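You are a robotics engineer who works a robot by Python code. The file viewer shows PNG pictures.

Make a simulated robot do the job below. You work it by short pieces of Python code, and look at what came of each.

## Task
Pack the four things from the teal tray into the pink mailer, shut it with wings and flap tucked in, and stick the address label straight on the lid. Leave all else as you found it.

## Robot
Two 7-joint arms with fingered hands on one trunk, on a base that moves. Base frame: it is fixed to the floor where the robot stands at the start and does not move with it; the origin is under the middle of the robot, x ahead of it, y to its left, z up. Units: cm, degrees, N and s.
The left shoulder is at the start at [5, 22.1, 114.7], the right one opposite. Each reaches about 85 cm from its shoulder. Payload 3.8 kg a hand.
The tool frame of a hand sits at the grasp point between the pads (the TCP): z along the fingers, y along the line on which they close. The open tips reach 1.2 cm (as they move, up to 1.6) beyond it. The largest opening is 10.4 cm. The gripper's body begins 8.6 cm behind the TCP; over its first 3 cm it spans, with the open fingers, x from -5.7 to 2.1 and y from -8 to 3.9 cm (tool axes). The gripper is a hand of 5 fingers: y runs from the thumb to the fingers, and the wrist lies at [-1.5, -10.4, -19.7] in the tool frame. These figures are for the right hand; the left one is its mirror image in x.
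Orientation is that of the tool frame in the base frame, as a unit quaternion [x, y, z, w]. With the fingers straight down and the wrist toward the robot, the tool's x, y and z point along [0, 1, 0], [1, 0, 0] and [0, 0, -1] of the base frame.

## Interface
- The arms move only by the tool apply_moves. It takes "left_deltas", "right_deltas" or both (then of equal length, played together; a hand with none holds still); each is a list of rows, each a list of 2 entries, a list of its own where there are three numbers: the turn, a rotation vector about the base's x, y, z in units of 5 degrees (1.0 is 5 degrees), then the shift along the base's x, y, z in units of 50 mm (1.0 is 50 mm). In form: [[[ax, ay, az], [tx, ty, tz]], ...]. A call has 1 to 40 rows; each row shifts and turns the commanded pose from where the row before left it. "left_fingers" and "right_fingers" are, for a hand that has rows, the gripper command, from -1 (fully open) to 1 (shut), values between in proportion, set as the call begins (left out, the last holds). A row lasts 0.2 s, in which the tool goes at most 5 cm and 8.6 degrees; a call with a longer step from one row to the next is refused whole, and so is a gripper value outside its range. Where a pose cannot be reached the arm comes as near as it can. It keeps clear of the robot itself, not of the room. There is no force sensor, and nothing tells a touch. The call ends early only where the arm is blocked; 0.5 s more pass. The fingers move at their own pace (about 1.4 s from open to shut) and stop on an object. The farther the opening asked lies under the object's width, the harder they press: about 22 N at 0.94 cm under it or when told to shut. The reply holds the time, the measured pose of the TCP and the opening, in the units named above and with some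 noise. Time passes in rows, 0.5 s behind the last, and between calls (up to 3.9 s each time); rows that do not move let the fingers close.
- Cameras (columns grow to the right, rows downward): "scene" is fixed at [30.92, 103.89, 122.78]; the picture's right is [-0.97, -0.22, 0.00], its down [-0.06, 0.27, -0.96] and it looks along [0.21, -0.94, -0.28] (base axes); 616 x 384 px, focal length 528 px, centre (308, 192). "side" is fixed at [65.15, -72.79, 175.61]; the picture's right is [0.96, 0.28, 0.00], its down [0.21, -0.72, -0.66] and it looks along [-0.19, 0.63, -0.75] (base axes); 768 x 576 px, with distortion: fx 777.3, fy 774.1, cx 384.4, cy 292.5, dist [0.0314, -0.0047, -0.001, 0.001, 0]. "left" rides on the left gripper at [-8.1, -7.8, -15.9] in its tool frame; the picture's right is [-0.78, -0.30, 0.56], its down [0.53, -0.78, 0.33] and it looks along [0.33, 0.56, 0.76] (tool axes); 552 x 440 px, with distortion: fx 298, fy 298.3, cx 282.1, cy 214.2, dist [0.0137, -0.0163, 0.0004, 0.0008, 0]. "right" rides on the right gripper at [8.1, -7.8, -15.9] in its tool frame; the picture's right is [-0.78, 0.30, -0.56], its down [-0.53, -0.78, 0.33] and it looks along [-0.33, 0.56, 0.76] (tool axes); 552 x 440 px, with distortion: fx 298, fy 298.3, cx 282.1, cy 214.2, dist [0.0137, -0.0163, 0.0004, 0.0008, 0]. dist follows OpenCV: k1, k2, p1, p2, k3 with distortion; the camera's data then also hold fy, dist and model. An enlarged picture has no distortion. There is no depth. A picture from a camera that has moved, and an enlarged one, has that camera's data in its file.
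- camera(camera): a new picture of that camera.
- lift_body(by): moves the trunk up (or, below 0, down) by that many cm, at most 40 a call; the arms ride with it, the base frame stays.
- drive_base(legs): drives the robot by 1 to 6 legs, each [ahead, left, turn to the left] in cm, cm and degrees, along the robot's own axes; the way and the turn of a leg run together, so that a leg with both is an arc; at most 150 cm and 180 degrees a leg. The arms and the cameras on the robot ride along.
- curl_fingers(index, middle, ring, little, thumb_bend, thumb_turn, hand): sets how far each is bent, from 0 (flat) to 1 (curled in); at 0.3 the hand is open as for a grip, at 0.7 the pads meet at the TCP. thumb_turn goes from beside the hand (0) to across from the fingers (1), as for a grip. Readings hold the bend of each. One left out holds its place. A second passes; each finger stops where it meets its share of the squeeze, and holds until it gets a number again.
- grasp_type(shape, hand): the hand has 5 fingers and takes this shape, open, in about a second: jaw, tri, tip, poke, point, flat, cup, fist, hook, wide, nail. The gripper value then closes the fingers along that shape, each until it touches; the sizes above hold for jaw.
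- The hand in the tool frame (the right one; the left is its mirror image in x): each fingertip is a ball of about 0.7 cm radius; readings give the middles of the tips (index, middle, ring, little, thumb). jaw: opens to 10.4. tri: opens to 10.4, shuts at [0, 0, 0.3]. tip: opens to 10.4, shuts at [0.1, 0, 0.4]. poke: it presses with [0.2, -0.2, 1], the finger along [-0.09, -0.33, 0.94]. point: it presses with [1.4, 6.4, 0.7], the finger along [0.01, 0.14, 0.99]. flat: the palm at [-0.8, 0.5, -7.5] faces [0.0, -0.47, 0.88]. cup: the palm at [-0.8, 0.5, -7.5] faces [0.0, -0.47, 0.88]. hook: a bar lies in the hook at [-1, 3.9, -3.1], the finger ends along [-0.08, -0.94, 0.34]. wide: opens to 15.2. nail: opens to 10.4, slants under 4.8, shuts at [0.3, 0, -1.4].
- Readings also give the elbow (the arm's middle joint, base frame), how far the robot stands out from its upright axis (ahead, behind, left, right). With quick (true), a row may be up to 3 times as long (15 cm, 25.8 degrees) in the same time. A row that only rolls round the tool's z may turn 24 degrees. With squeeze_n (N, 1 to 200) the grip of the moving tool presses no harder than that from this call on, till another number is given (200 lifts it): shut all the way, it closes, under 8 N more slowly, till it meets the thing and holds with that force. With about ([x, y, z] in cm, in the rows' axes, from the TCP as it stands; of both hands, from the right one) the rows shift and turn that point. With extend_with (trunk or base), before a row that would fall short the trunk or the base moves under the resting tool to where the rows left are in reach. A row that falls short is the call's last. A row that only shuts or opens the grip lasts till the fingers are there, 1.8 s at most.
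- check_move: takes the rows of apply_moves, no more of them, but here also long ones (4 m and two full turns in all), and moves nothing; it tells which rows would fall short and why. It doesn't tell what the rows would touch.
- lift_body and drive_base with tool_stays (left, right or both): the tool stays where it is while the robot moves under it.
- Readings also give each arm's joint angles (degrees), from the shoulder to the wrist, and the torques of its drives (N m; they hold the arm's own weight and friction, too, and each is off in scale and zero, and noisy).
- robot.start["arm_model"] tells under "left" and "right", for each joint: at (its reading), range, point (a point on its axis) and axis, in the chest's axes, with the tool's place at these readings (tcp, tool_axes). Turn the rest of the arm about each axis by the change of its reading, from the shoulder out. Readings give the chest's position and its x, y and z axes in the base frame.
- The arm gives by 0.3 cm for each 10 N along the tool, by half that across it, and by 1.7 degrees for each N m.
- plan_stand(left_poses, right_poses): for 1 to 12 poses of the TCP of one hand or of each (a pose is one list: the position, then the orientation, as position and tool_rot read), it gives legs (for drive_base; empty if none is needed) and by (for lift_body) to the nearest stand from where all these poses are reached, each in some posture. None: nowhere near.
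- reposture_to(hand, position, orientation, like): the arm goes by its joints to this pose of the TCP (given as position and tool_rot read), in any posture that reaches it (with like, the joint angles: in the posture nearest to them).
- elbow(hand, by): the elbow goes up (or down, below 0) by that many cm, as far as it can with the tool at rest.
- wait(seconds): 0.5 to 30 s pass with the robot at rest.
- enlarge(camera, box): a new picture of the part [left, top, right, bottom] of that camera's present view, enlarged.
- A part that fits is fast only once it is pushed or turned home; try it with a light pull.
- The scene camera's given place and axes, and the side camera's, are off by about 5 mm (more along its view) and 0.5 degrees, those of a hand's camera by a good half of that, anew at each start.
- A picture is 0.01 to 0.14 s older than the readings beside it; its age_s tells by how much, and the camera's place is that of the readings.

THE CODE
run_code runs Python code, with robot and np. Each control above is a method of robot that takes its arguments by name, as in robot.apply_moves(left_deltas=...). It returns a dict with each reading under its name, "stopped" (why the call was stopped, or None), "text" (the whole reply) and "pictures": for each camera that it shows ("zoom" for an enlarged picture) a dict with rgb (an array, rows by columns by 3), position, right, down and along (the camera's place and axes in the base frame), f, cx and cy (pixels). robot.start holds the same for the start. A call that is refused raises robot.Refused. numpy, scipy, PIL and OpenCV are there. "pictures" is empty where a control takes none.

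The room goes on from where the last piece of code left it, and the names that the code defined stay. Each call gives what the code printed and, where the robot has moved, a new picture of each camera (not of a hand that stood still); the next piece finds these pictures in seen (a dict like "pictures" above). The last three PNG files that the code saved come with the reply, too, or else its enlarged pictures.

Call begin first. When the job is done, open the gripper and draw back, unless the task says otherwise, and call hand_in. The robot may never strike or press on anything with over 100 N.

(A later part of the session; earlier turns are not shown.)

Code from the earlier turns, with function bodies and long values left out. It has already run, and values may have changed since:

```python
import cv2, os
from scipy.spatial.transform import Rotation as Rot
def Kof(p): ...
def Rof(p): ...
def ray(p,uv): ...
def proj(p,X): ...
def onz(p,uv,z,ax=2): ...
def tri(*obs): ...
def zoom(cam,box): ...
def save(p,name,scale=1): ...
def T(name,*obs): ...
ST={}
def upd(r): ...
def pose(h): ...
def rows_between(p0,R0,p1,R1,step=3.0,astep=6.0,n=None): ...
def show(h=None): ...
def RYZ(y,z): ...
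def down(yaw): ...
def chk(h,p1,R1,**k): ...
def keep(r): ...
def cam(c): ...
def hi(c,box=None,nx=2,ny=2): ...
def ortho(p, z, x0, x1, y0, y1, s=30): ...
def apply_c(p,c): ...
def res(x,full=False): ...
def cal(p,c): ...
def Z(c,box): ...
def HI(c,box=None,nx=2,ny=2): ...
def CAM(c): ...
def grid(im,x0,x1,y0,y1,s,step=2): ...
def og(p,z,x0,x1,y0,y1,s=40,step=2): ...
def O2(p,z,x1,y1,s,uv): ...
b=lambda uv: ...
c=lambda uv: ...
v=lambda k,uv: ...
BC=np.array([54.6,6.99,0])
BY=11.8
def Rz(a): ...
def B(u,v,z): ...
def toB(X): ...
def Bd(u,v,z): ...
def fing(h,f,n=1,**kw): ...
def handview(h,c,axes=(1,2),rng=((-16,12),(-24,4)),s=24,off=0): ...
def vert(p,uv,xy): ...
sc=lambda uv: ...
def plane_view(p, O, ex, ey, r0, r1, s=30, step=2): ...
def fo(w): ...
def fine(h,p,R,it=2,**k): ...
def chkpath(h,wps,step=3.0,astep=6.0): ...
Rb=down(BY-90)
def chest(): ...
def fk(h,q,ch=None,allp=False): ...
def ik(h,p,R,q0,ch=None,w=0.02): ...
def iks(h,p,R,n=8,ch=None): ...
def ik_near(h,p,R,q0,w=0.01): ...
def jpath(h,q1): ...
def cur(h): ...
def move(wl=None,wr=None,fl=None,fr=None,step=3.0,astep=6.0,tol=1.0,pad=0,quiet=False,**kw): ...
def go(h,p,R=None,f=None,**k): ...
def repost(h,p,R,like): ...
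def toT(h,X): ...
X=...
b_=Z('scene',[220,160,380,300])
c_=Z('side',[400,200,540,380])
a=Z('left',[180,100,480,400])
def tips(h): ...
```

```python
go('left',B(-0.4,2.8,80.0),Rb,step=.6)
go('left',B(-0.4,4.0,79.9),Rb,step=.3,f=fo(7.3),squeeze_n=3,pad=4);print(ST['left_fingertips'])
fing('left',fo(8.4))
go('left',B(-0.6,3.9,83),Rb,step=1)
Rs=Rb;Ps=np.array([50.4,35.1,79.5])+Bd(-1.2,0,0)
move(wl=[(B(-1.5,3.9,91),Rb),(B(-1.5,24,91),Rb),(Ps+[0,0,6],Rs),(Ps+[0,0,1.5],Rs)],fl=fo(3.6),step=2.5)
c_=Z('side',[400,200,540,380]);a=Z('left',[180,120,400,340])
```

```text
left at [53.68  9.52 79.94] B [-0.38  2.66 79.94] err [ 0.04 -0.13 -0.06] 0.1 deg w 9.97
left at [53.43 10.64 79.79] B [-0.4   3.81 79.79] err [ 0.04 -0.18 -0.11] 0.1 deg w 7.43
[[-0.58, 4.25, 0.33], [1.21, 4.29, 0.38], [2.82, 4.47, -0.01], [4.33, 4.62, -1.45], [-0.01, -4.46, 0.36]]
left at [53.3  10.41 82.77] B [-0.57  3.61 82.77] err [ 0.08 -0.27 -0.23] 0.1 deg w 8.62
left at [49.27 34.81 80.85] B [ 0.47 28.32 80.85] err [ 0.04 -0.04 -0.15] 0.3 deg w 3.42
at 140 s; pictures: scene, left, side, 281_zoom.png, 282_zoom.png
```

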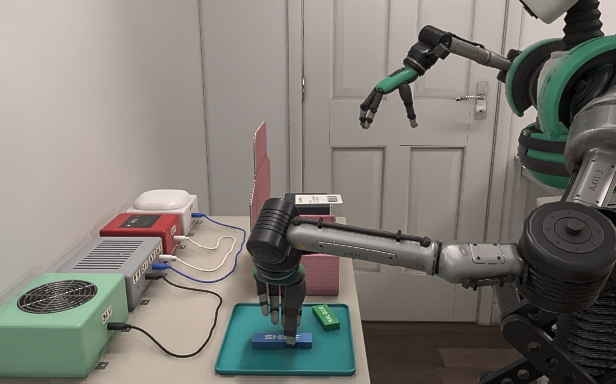

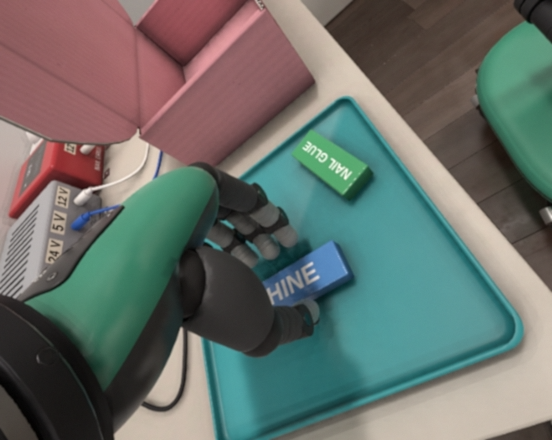

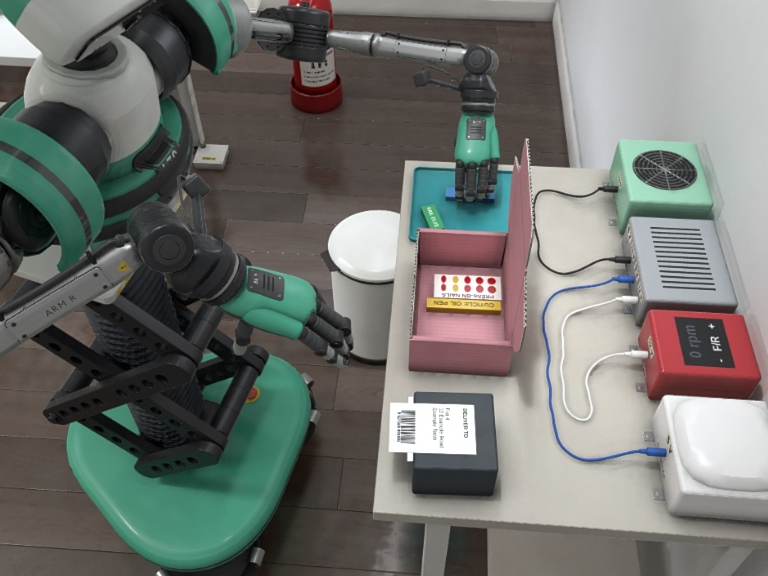

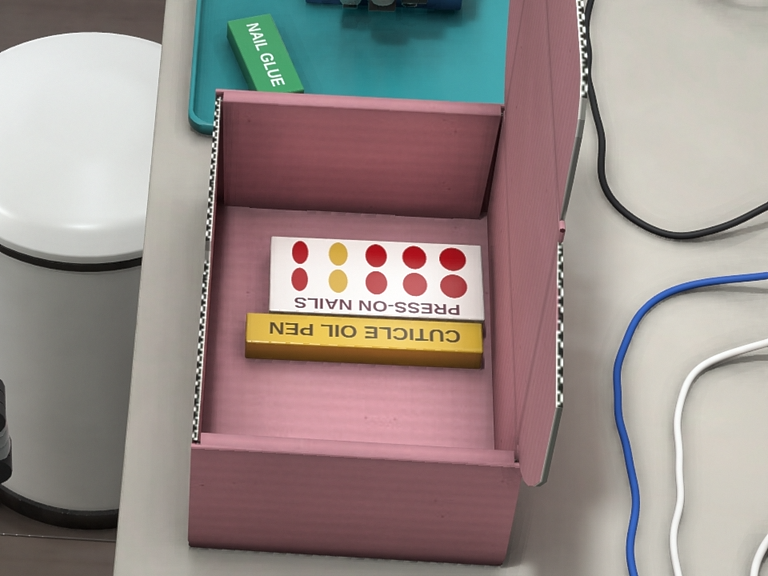

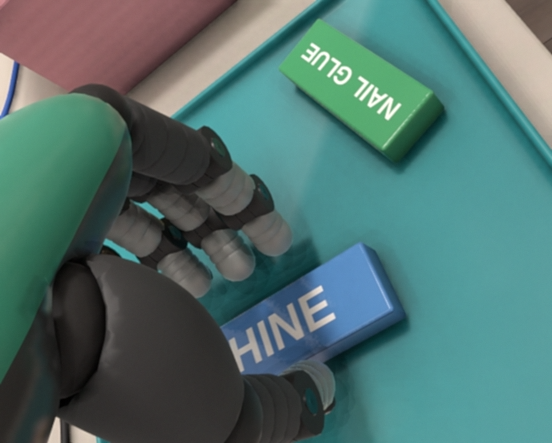

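```python
go('left',Ps+[0,0,0.1],Rs,step=.4)
fing('left',1,squeeze_n=8);print(ST['left_grip_width'],ST['left_fingertips'])
go('left',Ps+[0,0,3],Rs,step=.8);print(ST['left_grip_width'])
move(wl=[(B(-0.5,27,90.5),Rb),(B(-0.3,-3.3,90.5),Rb),(B(0.2,-3.3,84),Rb)],step=2)
print(ST['left_grip_width'])
c_=Z('side',[400,200,540,380]);a=Z('left',[140,120,400,380])
```

```text
left at [49.25 34.63 79.65] B [ 0.42 28.15 79.65] err [ 0.02 -0.22  0.05] 0.2 deg w 3.43
1.63 [[-0.59, 1.7, 0.5], [1.11, 1.53, 0.57], [2.82, 1.73, 0.0], [4.22, 1.94, -1.22], [0.07, -2.19, 0.38]]
left at [49.32 34.75 82.37] B [ 0.51 28.25 82.37] err [ 0.09 -0.1  -0.13] 0.1 deg w 1.74
1.74
left at [55.37  3.63 83.92] B [ 0.07 -3.45 83.92] err [-0.1  -0.17 -0.08] 0.2 deg w 1.74
1.74
at 148 s; pictures: scene, left, side, 288_zoom.png, 289_zoom.png
```

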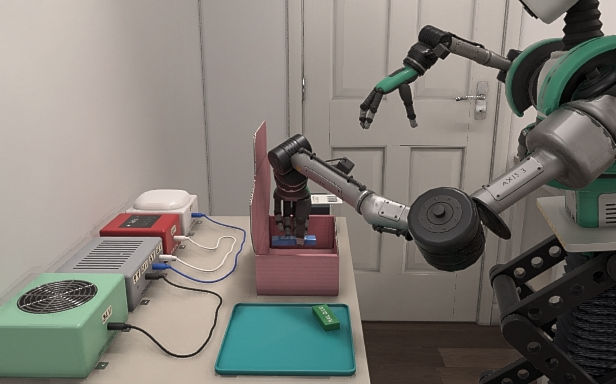

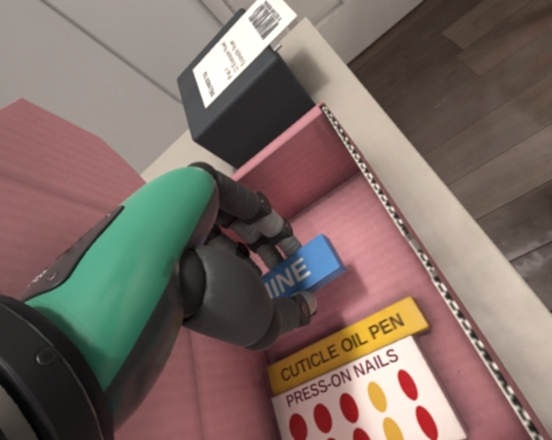

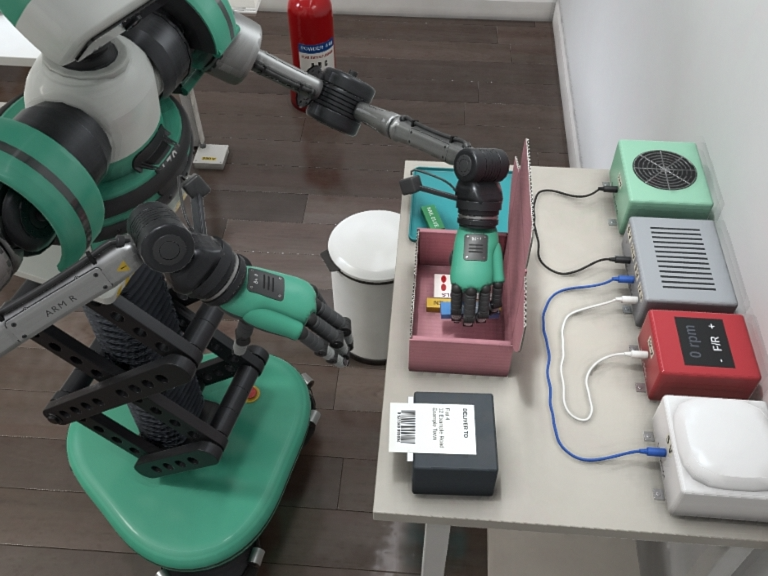

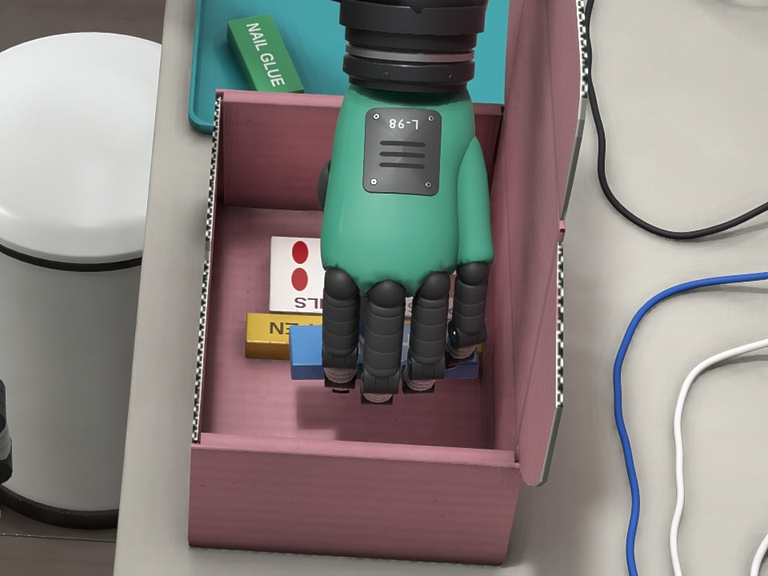

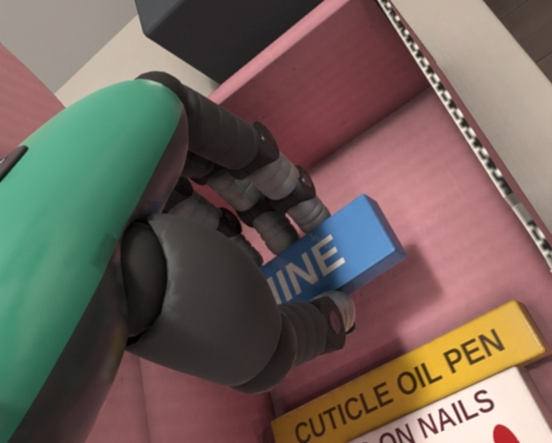

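```python
def RB(axis,a): return Rot.from_rotvec(Bd(*axis)*np.radians(a))
move(wl=[(B(0.5,-3.3,80.8),Rb)],step=1.2)
move(wl=[(B(0.6,-3.3,79.85),Rb)],step=.4)
fing('left',fo(3.3));print(ST['left_grip_width'])
go('left',B(0.5,-3.3,82.5),Rb,step=.8)
Rt=RB((1,0,0),12)*Rb;print(toB(BC+Rt.apply([0,0,1])),toB(BC+Rt.apply([0,1,0])))
go('left',B(0.3,-1.6,82.5),Rt,f=fo(8),step=1,pad=3)
print(toB(tips('left')))
c_=Z('side',[400,200,540,380]);a=Z('left',[140,120,440,400])
```

```text
left at [55.82  3.77 80.66] B [ 0.54 -3.4  80.66] err [ 0.06 -0.09 -0.14] 0.4 deg w 1.74
left at [55.85  3.93 79.8 ] B [ 0.6  -3.25 79.8 ] err [-0.01  0.05 -0.05] 0.4 deg w 1.74
2.99
left at [55.8   3.73 82.22] B [ 0.51 -3.44 82.22] err [ 0.04 -0.13 -0.28] 0.4 deg w 2.99
[-0.    0.21 -0.98] [ 0.   -0.98 -0.21]
left at [55.31  5.3  82.35] B [ 0.35 -1.8  82.35] err [ 0.09 -0.19 -0.15] 0.4 deg w 7.74
[[-0.27 -6.29 81.1 ]
 [ 1.37 -6.37 81.  ]
 [ 3.01 -6.47 81.38]
 [ 4.63 -6.89 82.89]
 [ 0.35  2.96 82.99]]
at 154 s; pictures: scene, left, side, 296_zoom.png, 297_zoom.png
```

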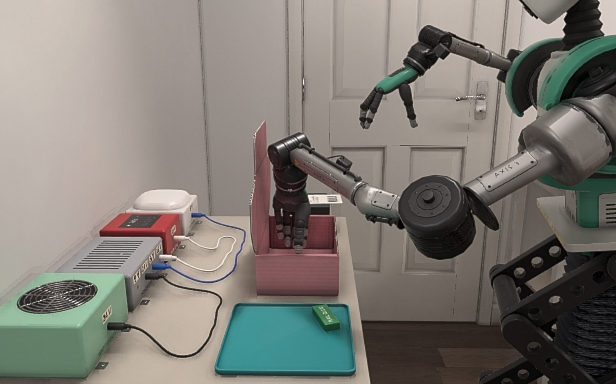

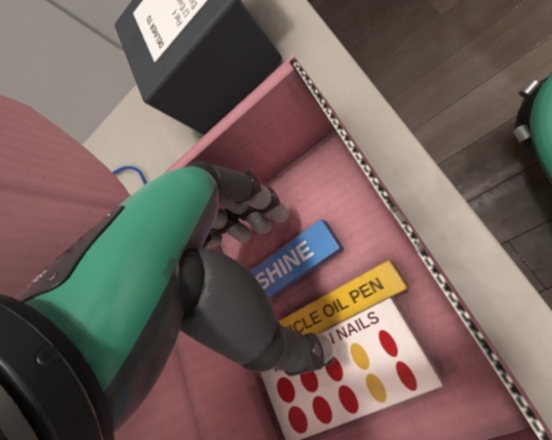

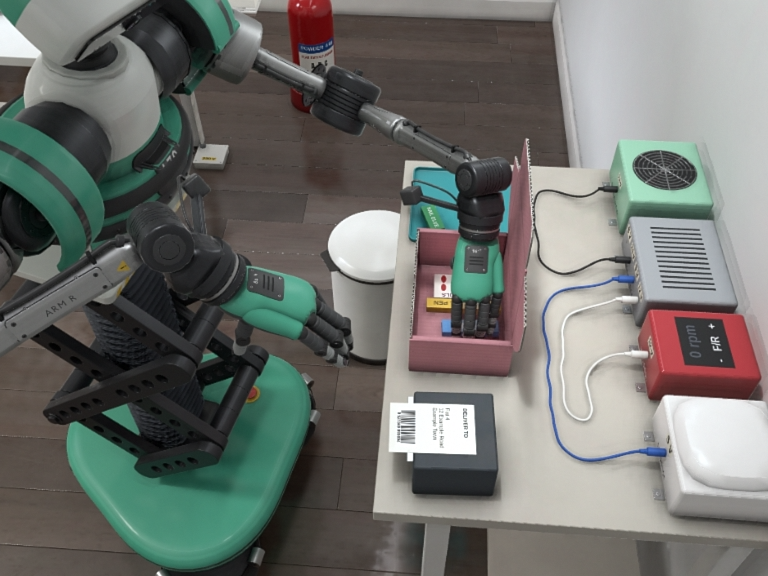

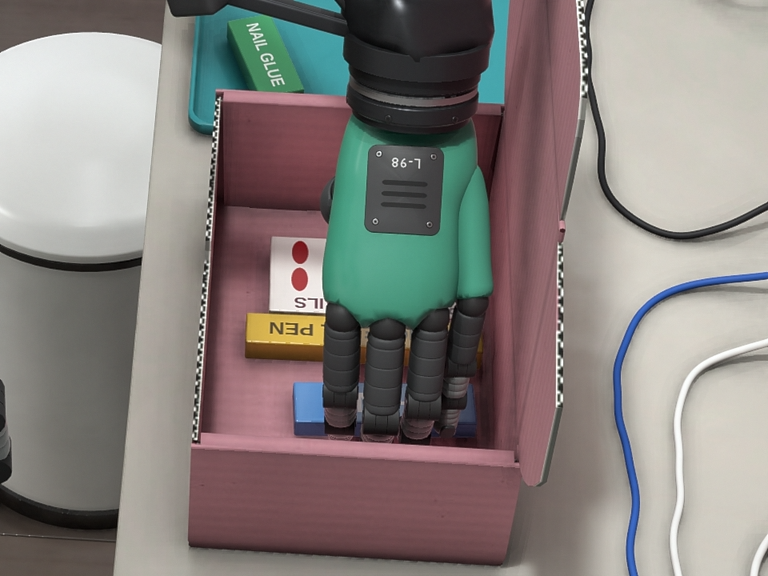

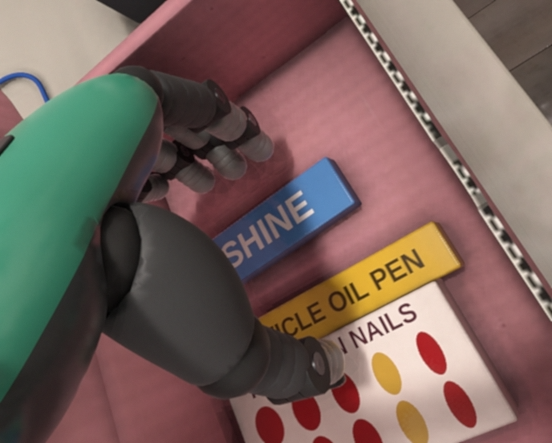

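```python
go('left',B(0.3,-1.3,80.9),Rt,step=.6)
go('left',B(0.3,1.65,80.9),Rt,step=.5)
print(toB(tips('left')))
move(wl=[(B(0.0,1.0,83),Rt),(B(-1.5,1,91),Rb)],step=1.5)
Rg=down(31);Pg=np.array([45.3,26.72,79.55])-0.6*np.array([-np.sin(np.radians(31)),np.cos(np.radians(31)),0])
chkpath('left',[(B(-4,18,92),down(-40)),(Pg+[0,0,11],Rg),(Pg,Rg)])
move(wl=[(B(-4,18,92),down(-40)),(Pg+[0,0,11],Rg),(Pg+[0,0,1.5],Rg)],fl=fo(3.8),step=2.5)
show('left')
c_=Z('side',[400,200,540,380]);a=Z('left',[180,120,400,340])
```

```text
left at [55.01  5.75 80.82] B [ 0.15 -1.3  80.82] err [-0.15 -0.03 -0.08] 0.4 deg w 7.74
left at [54.5   8.63 80.79] B [ 0.24  1.63 80.79] err [-0.06 -0.04 -0.11] 0.4 deg w 7.79
[[-0.39 -2.86 79.54]
 [ 1.25 -2.95 79.44]
 [ 2.89 -3.05 79.82]
 [ 4.52 -3.46 81.33]
 [ 0.24  6.38 81.43]]
left at [53.16  7.52 90.84] B [-1.3   0.81 90.84] err [ 0.23 -0.14 -0.16] 0.5 deg w 7.79
23 every row is in reach
left at [45.59 26.12 80.73] B [-4.91 20.57 80.73] err [-0.02 -0.09 -0.32] 0.4 deg w 3.78
left [45.59 26.12 80.73] y [ 0.86  0.51 -0.  ] z [-0.  0. -1.] w 3.78 q [23.9, 54.5, -33.9, 125.9, 17.9, -90.6, 76.0] elb [12.56, 44.81, 97.08]
at 163 s; pictures: scene, left, side, 304_zoom.png, 305_zoom.png
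```

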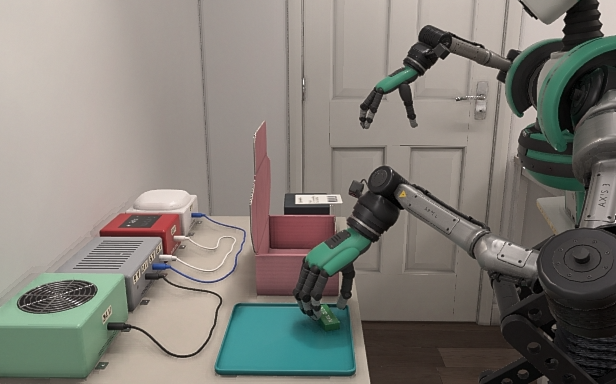

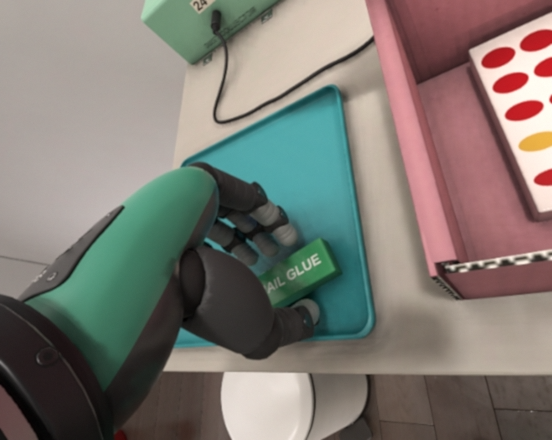

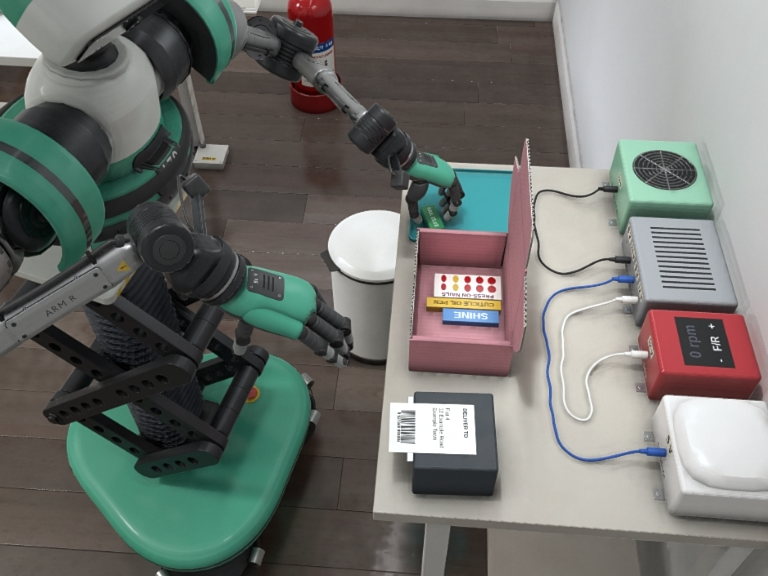

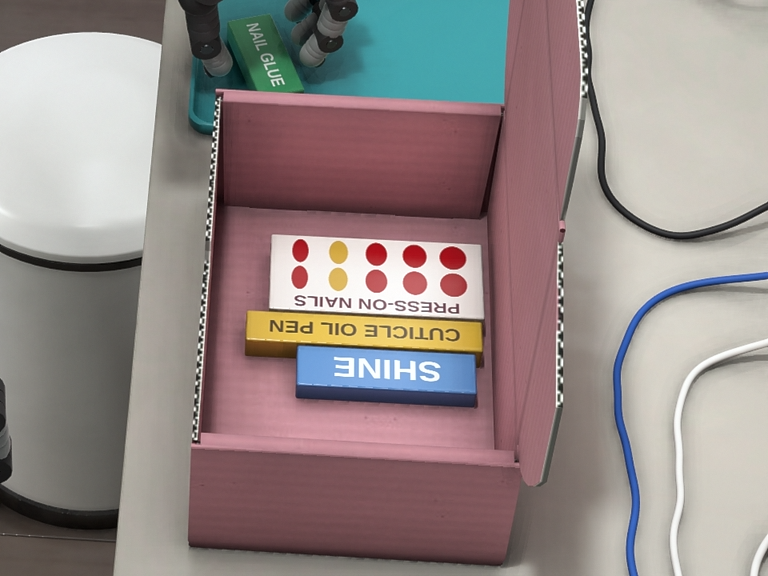

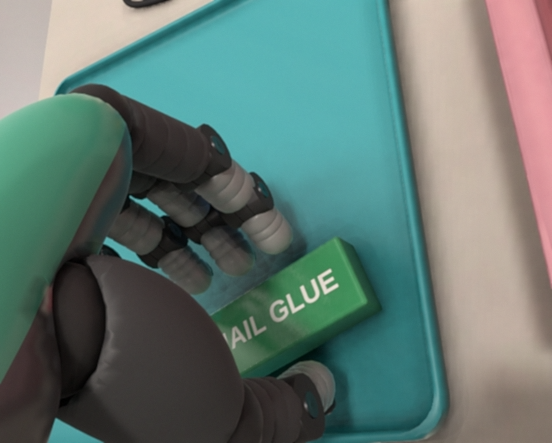

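```python
print(toB(onz(c_,(297,386),79.55)),toB(onz(c_,(476,393),79.55)))
go('left',Pg+[0,0,0.15],Rg,step=.4)
fing('left',1,squeeze_n=8);print(ST['left_grip_width'],ST['left_fingertips'])
go('left',Pg+[0,0,3],Rg,step=.8);print(ST['left_grip_width'])
Rt=RB((1,0,0),-8)*Rb
chkpath('left',[(Pg+[0,0,12],Rg),(B(-3,10,92),Rb),(B(0,-5,90.5),Rt),(B(0.4,-5.2,80),Rt)])
move(wl=[(Pg+[0,0,12],Rg),(B(-3,10,92),Rb),(B(0,-5,90.5),Rt),(B(0.3,-5.1,84),Rt)],step=2,astep=5)
print(ST['left_grip_width'],toB(tips('left')))
c_=Z('side',[400,200,540,380]);a=Z('left',[140,120,400,380])
```

```text
[-2.64 -2.19 79.55] [ 6.22 -2.   79.55]
left at [45.61 26.08 79.61] B [-4.9  20.52 79.61] err [ 0.   -0.13 -0.09] 0.4 deg w 3.78
2.35 [[-0.59, 1.91, 0.45], [1.08, 1.95, 0.42], [2.68, 1.82, 0.01], [4.32, 1.94, -1.15], [0.0, -2.17, 0.27]]
left at [45.61 26.03 82.38] B [-4.91 20.48 82.38] err [ 0.   -0.18 -0.17] 0.4 deg w 1.96
1.96
33 every row is in reach
left at [55.89  1.8  83.74] B [ 0.2  -5.34 83.74] err [-0.05 -0.26 -0.26] 0.2 deg w 1.96
1.96 [[-0.38 -7.12 83.4 ]
 [ 1.28 -6.97 83.67]
 [ 2.96 -6.83 83.93]
 [ 4.5  -6.42 85.13]
 [ 0.11 -3.47 83.18]]
at 174 s; pictures: scene, left, side, 312_zoom.png, 313_zoom.png
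```

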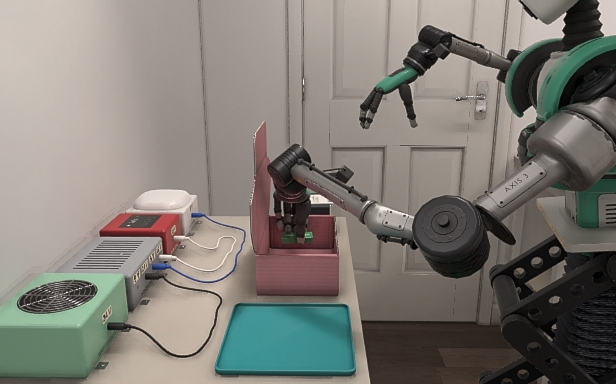

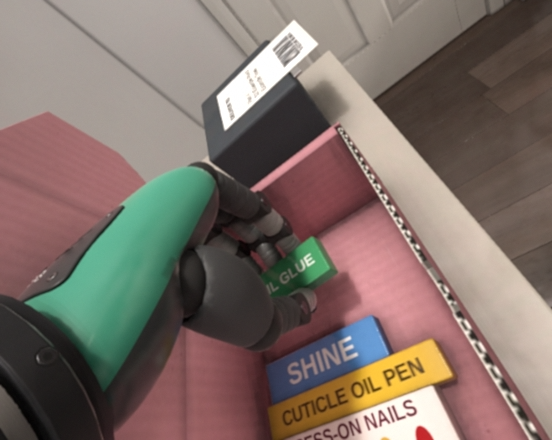

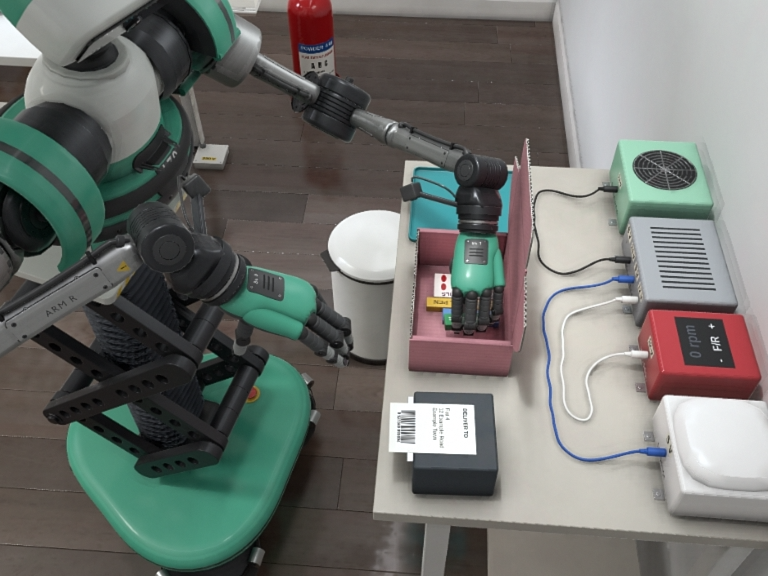

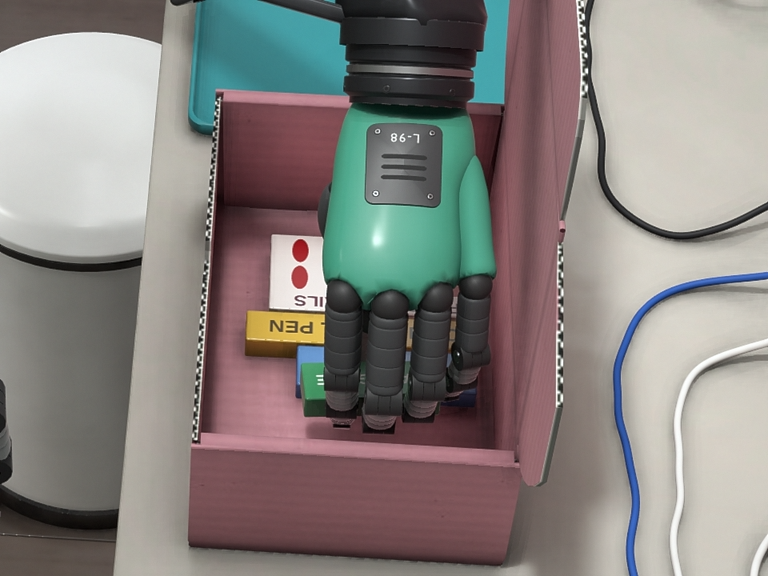

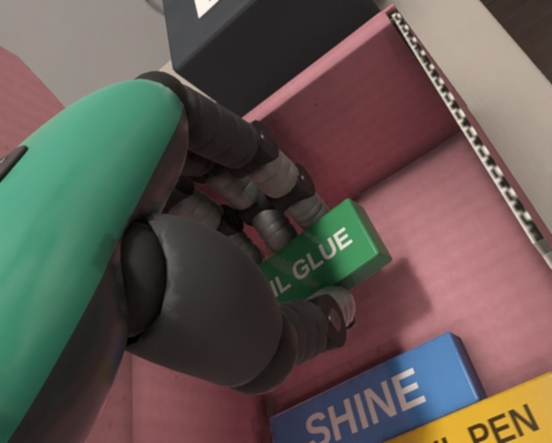

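```python
go('left',B(0.4,-5.15,81),Rt,step=1)
go('left',B(0.4,-5.15,80.1),Rt,step=.4)
fing('left',fo(3.2));print(ST['left_grip_width'])
move(wl=[(B(0.3,-5.1,82),Rt),(B(-0.5,-4,85),Rt),(B(-2,-2,92),Rb),(B(-8,8,100),down(-50))],step=1.5)
c_=Z('side',[400,200,540,380]);a=Z('left',[230,60,480,340])
```

```text
left at [55.99  1.71 80.7 ] B [ 0.28 -5.45 80.7 ] err [-0.05 -0.32 -0.3 ] 0.2 deg w 1.95
left at [56.14  1.72 79.91] B [ 0.43 -5.47 79.91] err [ 0.1  -0.31 -0.19] 0.2 deg w 1.95
3.42
left at [44.98 12.97 99.72] B [-8.19  7.82 99.72] err [-0.15 -0.21 -0.28] 0.3 deg w 3.21
at 182 s; pictures: scene, left, side, 319_zoom.png, 320_zoom.png
```

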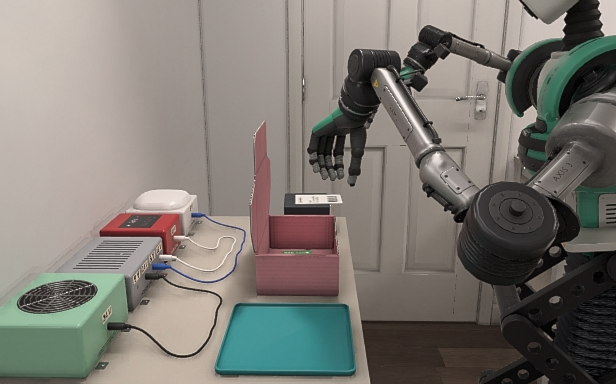

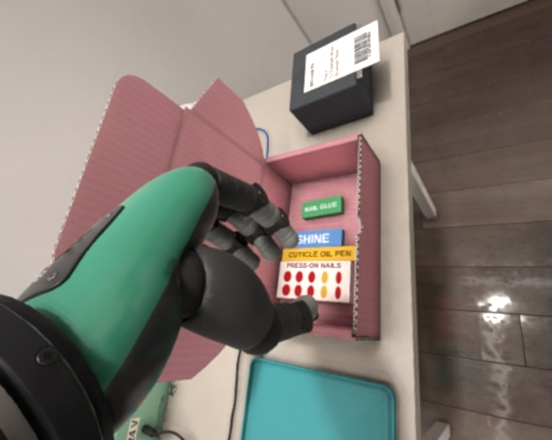

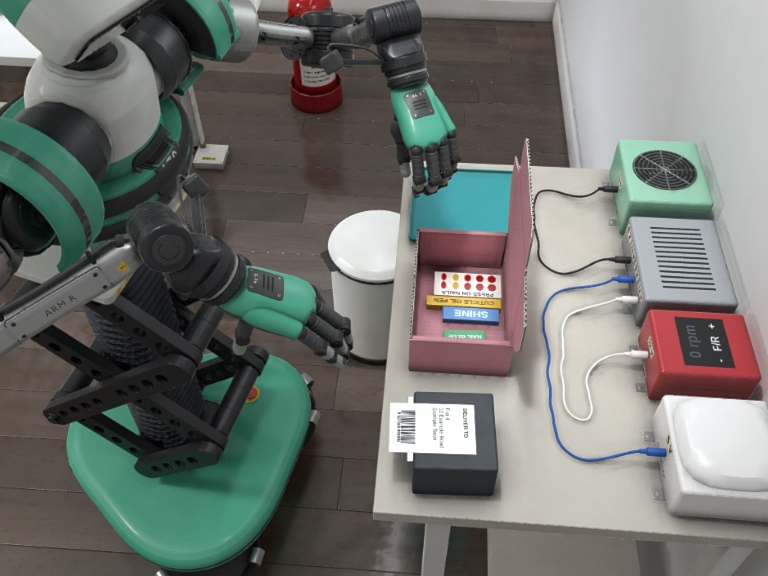

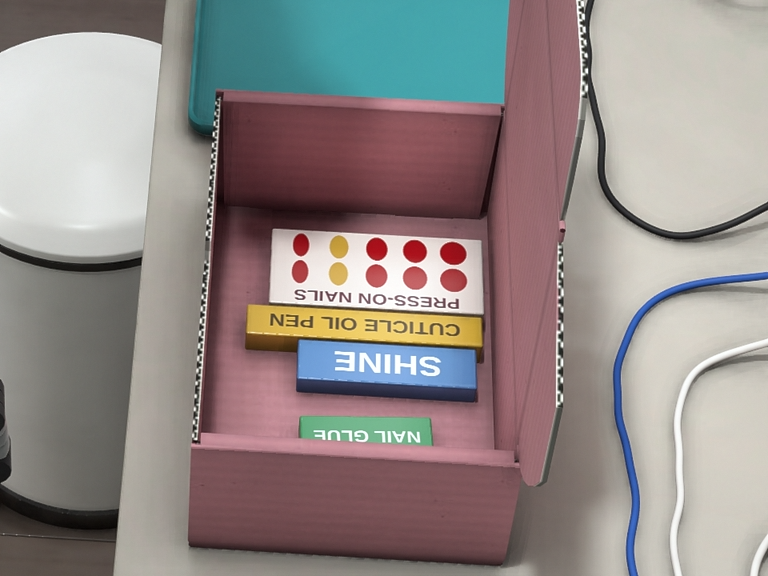

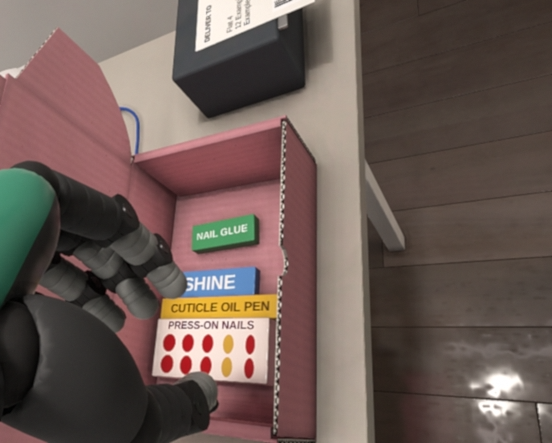

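```python
HU,HZ,LL,LW,FL_=7.35,86.1,14.45,10.6,7.2
def es(t): t=np.radians(t);return np.array([-np.cos(t),0,np.sin(t)])
def nn(t): t=np.radians(t);return np.array([-np.sin(t),0,-np.cos(t)])
EV=np.array([0,1.,0])
def lidp(t,s,v,d=0): return np.array([HU,0,HZ])+s*es(t)+v*EV+d*nn(t)
def wingp(t,ph,sg,s,w,off=0):
    a=np.radians(ph)
    return lidp(t,s,sg*(LW+w*np.cos(a)+off*np.sin(a)),w*np.sin(a)-off*np.cos(a))
def flapp(t,ps,l,v,off=0):
    a=np.radians(ps)
    return lidp(t,LL+l*np.cos(a)+off*np.sin(a),v,l*np.sin(a)-off*np.cos(a))
WO=[(0.3,0),(0.45,1.5),(1.5,3.3),(4,5.6),(6.2,7),(11.3,7),(13.8,0)]
FO=[(0,10.1),(5.2,10.1),(6.6,9.5),(7.2,8.1),(7.2,-8.1),(6.6,-9.5),(5.2,-10.1),(0,-10.1)]
def W(X): return BC+Rz(BY).apply(np.array(X,float))
def wire(t,pl,pr,ps):
    L=[[lidp(t,0,LW),lidp(t,LL,LW),lidp(t,LL,-LW),lidp(t,0,-LW)],[wingp(t,pl,1,*q) for q in WO],[wingp(t,pr,-1,*q) for q in WO],[flapp(t,ps,*q) for q in FO]]
    c=[(-7.45,11.75),(7.45,11.75),(7.45,-11.75),(-7.45,-11.75),(-7.45,11.75)]
    L+=[[(u,v,86.1) for u,v in c],[(u,v,78.) for u,v in c]]
    return [W(l) for l in L]
def over(p,st,extra=[],scale=1):
    im=np.ascontiguousarray(p['rgb'].copy())
    if scale!=1: im=cv2.resize(im,None,fx=scale,fy=scale,interpolation=cv2.INTER_CUBIC)
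    for l in wire(*st):
        cv2.polylines(im,[np.round(proj(p,l)*scale*16).astype(np.int32)],False,(0,255,255),1,cv2.LINE_AA,4)
    for X in extra: cv2.circle(im,tuple(np.round(proj(p,X)*scale).astype(int)),3,(255,255,0),-1)
    return im
def look(st=None,sb=[380,110,580,400],cb=[200,100,390,310]):
    global c_,b_
    c_=Z('side',sb);b_=Z('scene',cb)
    save(over(c_,st) if st else c_,'a.png');save(over(b_,st) if st else b_,'b.png')
def Rw(sg,tilt=45,yaw=0):
    a=np.radians(tilt);return Rz(BY+yaw)*RYZ([1,0,0],[0,-sg*np.sin(a),-np.cos(a)])
IDX={'left':np.array([-0.55,5.86,0.3]),'right':np.array([0.56,5.8,0.35])}
def at_tip(h,X,R,tip=None): return (W(X)-R.apply(IDX[h] if tip is None else tip),R)
for h,sg in(('right',-1),('left',1)):
    for ph in(0,90,130):
        p,R=at_tip(h,wingp(91,ph,sg,9.5,4.8,.85),Rw(sg));print(h,ph,p);iks(h,p,R,n=2)
look((91,1,0,0))
```

```text
right 0 [60.39 -8.19 95.44]
[ 57.  38. -39.  89.  80. -57.  31.] margin 55 elbow [ 24.58 -38.86  99.86]
[  70.   47.  -60.   89.  -87.   46. -149.] margin 23 elbow [ 25.05 -41.73 105.09]
right 90 [54.05 -5.48 95.53]
[ 47.  41. -35. 106.  72. -58.  42.] margin 38 elbow [ 21.42 -40.23  97.74]
[  64.   52.  -58.  106.  -98.   44. -134.] margin 38 elbow [ 22.31 -43.82 104.28]
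right 130 [53.95 -2.15 95.52]
[ 53.  41. -44. 106.  70. -54.  49.] margin 38 elbow [ 23.09 -39.91  99.2 ]
[  68.   49.  -63.  106. -103.   43. -127.] margin 38 elbow [ 24.07 -42.52 104.75]
left 0 [53.78 23.17 95.41]
[ 18.  55.  -3. 115.  68. -56.  50.] margin 29 elbow [10.89 45.9  98.08]
[ 20.  65. -10. 115.  73. -47.  54.] margin 29 elbow [ 10.66  48.22 102.11]
left 90 [49.06 18.14 95.51]
[ 11.  61.  -4. 129.  60. -52.  65.] margin 15 elbow [ 8.71 47.37 99.78]
left 130 [50.29 15.05 95.5 ]
[ 20.  55. -13. 128.  54. -56.  69.] margin 16 elbow [11.5  45.52 97.75]
at 182 s; pictures: a.png, b.png
```

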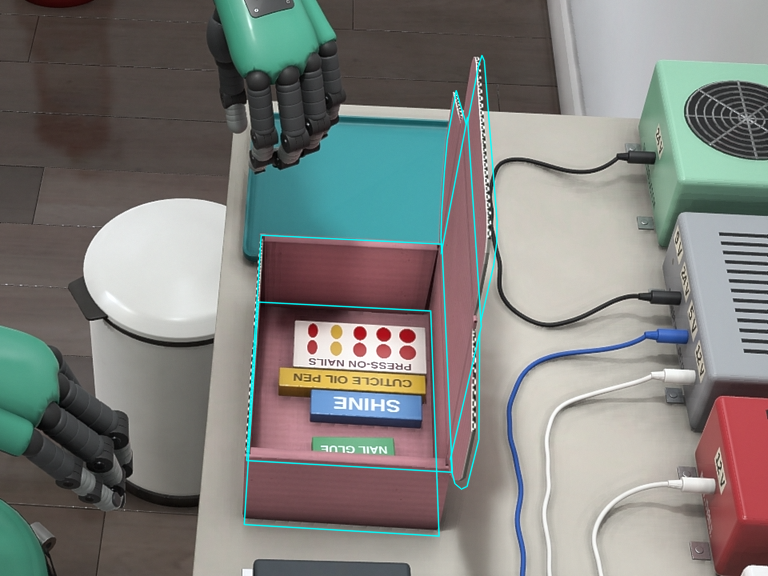

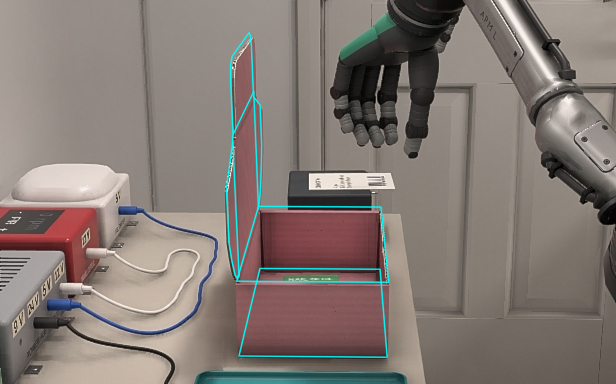

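```python
HZ=86.0
RwR=Rw(-1);RwL=Rw(1)
pt=np.array([47,-20,102.])
q,e=ik_near('right',pt,RwR,np.array([30,45,-15,120,65,-70,30.]));print(q,e);jpath('right',q)
repost('right',pt,RwR,q)
go('left',B(-8,17,99),down(-20),f=-1)
p0,_=at_tip('right',wingp(90.5,0,-1,9.5,4.8,1.6),RwR)
move(wr=[(p0+Bd(-3,-7,3),RwR),(p0+Bd(0,-5,1),RwR)],fr=-1,step=2)
print(toB(tips('right')));show('right')
```

```text
[ 25.19  46.83   5.45 116.72  86.34 -79.04  31.37] 9.710141141791398e-05
[ 39.91 -24.03 104.02] [ 41.59 -23.83 104.26] [ 43.14 -23.47 104.12] [ 44.57 -22.8  103.63] [ 45.86 -21.68 102.89] [ 47. -20. 102.] 
right [ 46.97 -20.03 102.03] y [0.98 0.21 0.  ] z [-0.15  0.69 -0.71] w 10.37 q [25.0, 69.5, -6.3, 116.6, 102.5, -58.4, 29.1] elb [11.19, -49.41, 104.92]
left at [43.23 21.7  98.96] B [-8.12 16.72 98.96] err [-0.06 -0.29 -0.04] 0.5 deg w 9.58
right at [ 62.09 -12.85  96.29] B [  3.27 -20.95  96.29] err [ 0.02  0.1  -0.05] 0.2 deg w 10.37
[[  9.02 -20.3   96.42]
 [  9.15 -21.51  95.12]
 [  9.13 -22.89  94.29]
 [  8.95 -25.37  94.55]
 [ -2.68 -20.77  96.1 ]]
right [ 62.09 -12.85  96.29] y [ 0.98  0.21 -0.  ] z [-0.15  0.69 -0.71] w 10.37 q [56.3, 37.9, -32.3, 82.4, 83.3, -62.9, 22.8] elb [24.95, -38.74, 99.76]
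at 189 s; pictures: scene, right, left, side
```

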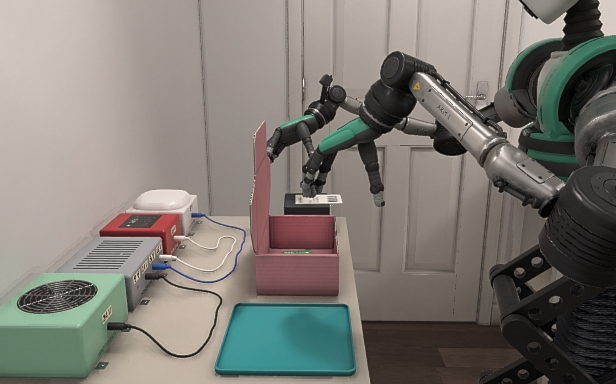

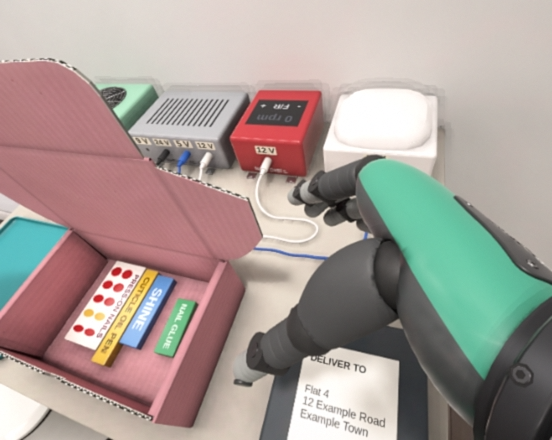

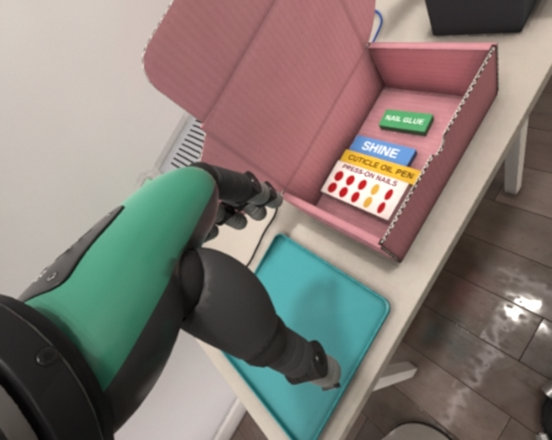

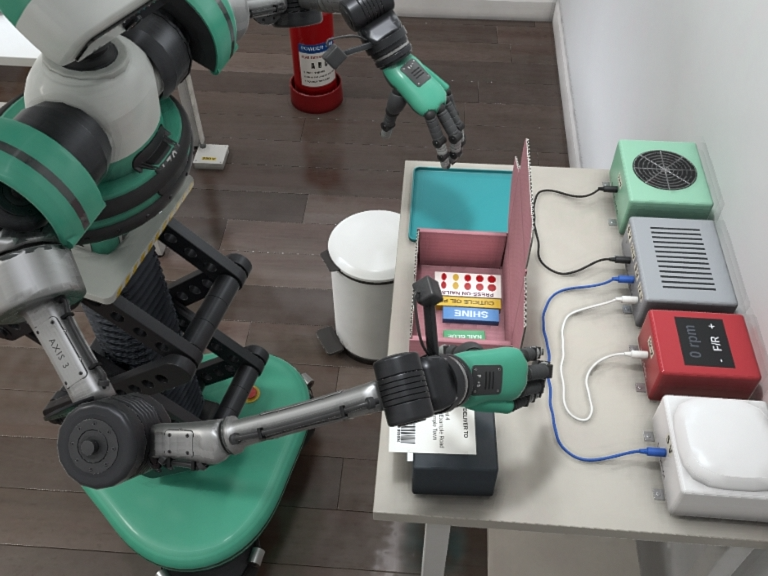

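```python
def wpose(h,t,ph,s=8.5,w=5.3,off=.85,R=None):
    sg=1 if h=='left' else -1
    return at_tip(h,wingp(t,ph,sg,s,w,off),R if R is not None else Rw(sg))
move(wr=[wpose('right',90.5,0,off=1.5)],step=1.5)
move(wr=[wpose('right',90.5,ph) for ph in range(0,41,5)],step=.6)
look((90.5,0,40,2))
a=CAM('right');save(over(a,(90.5,0,40,2),scale=1.6),'c.png')
```

```text
right at [61.04 -8.56 94.29] B [  3.12 -16.54  94.29] err [-0.    0.   -0.05] 0.2 deg w 10.38
right at [56.8  -8.75 94.28] B [ -1.07 -15.86  94.28] err [ 0.07  0.01 -0.1 ] 0.2 deg w 10.1
at 197 s; pictures: scene, right, side, a.png, b.png, c.png
```

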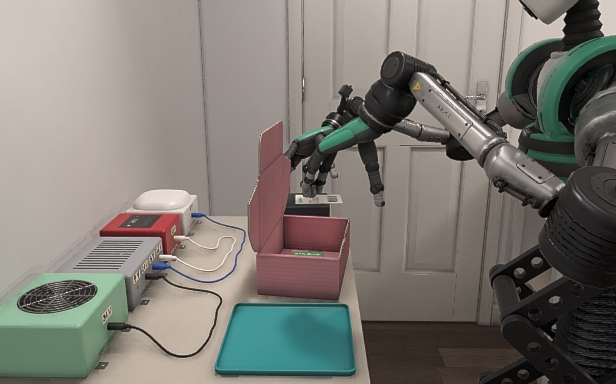

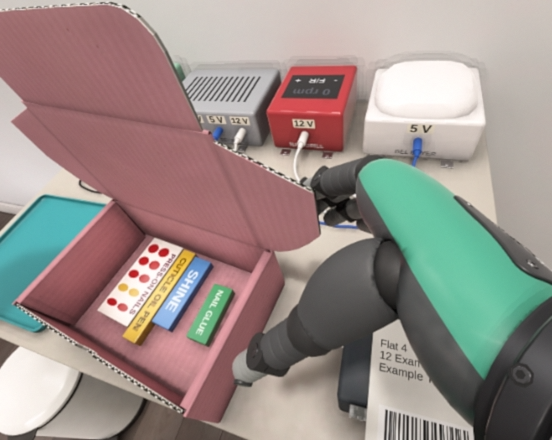

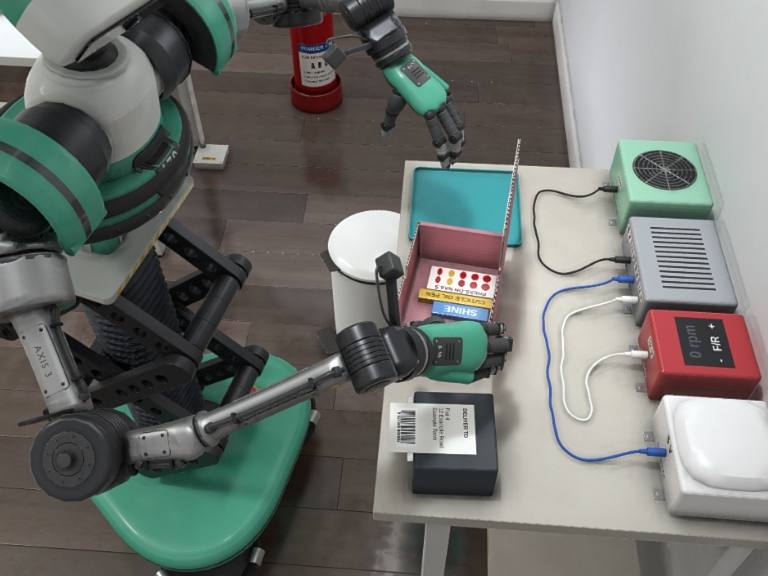

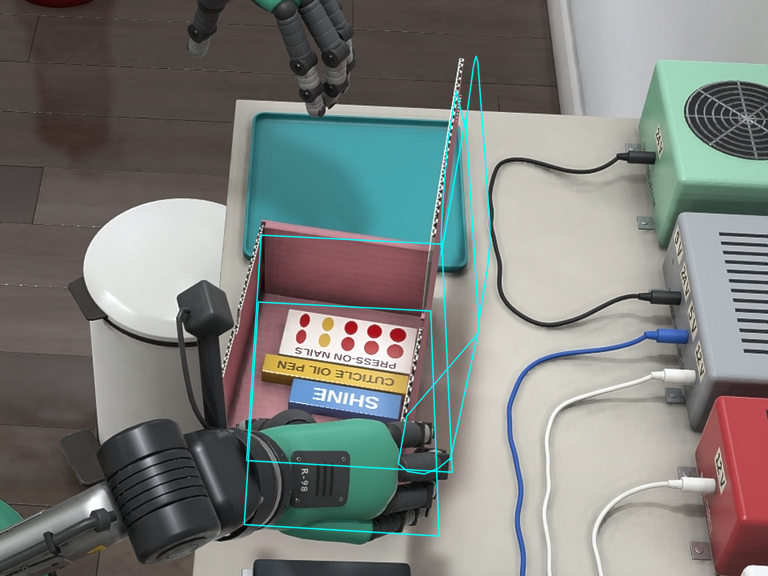

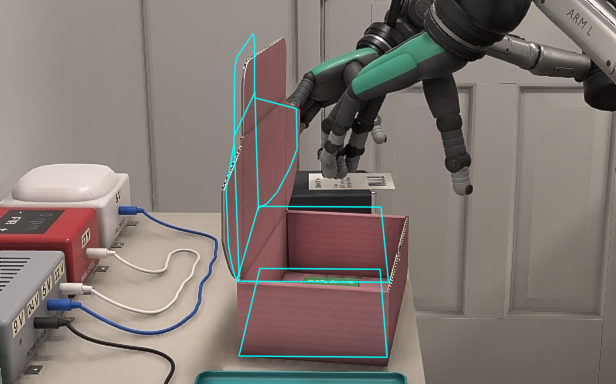

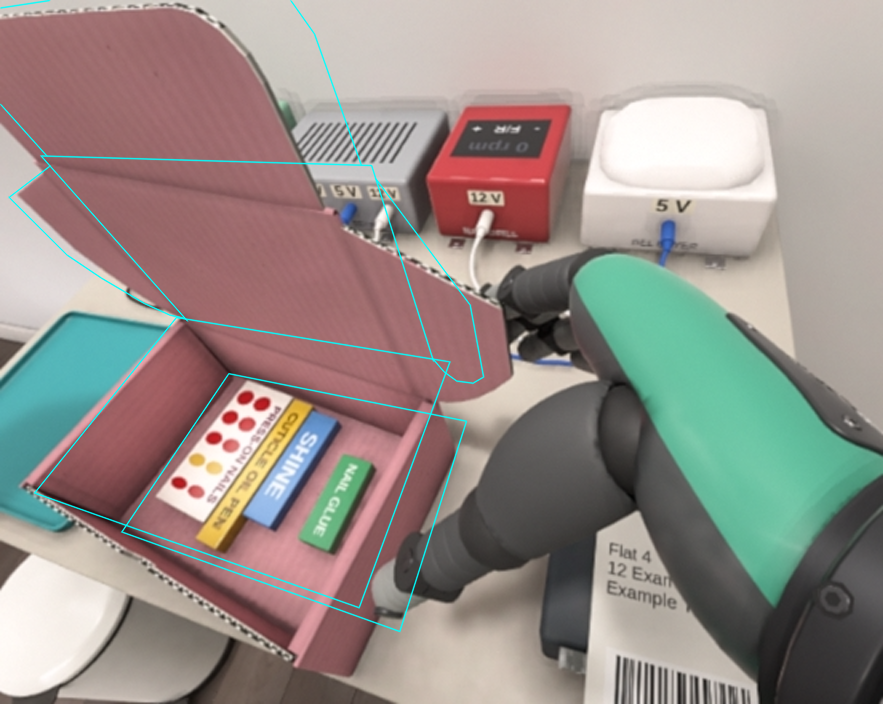

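```python
p,R=cur('right')
move(wr=[(p+Bd(1.5,0,0),R),(p+Bd(2.5,-6,1),R),(p+Bd(-4,-8,6),R)],step=1)
look()
a=HI('right',[0,0,330,440],2,2);save(a,'c.png')
```

```text
right at [ 54.51 -17.4  100.31] B [ -5.08 -23.86 100.31] err [ 0.06  0.01 -0.07] 0.5 deg w 10.1
at 207 s; pictures: scene, right, side, a.png, b.png, c.png
```

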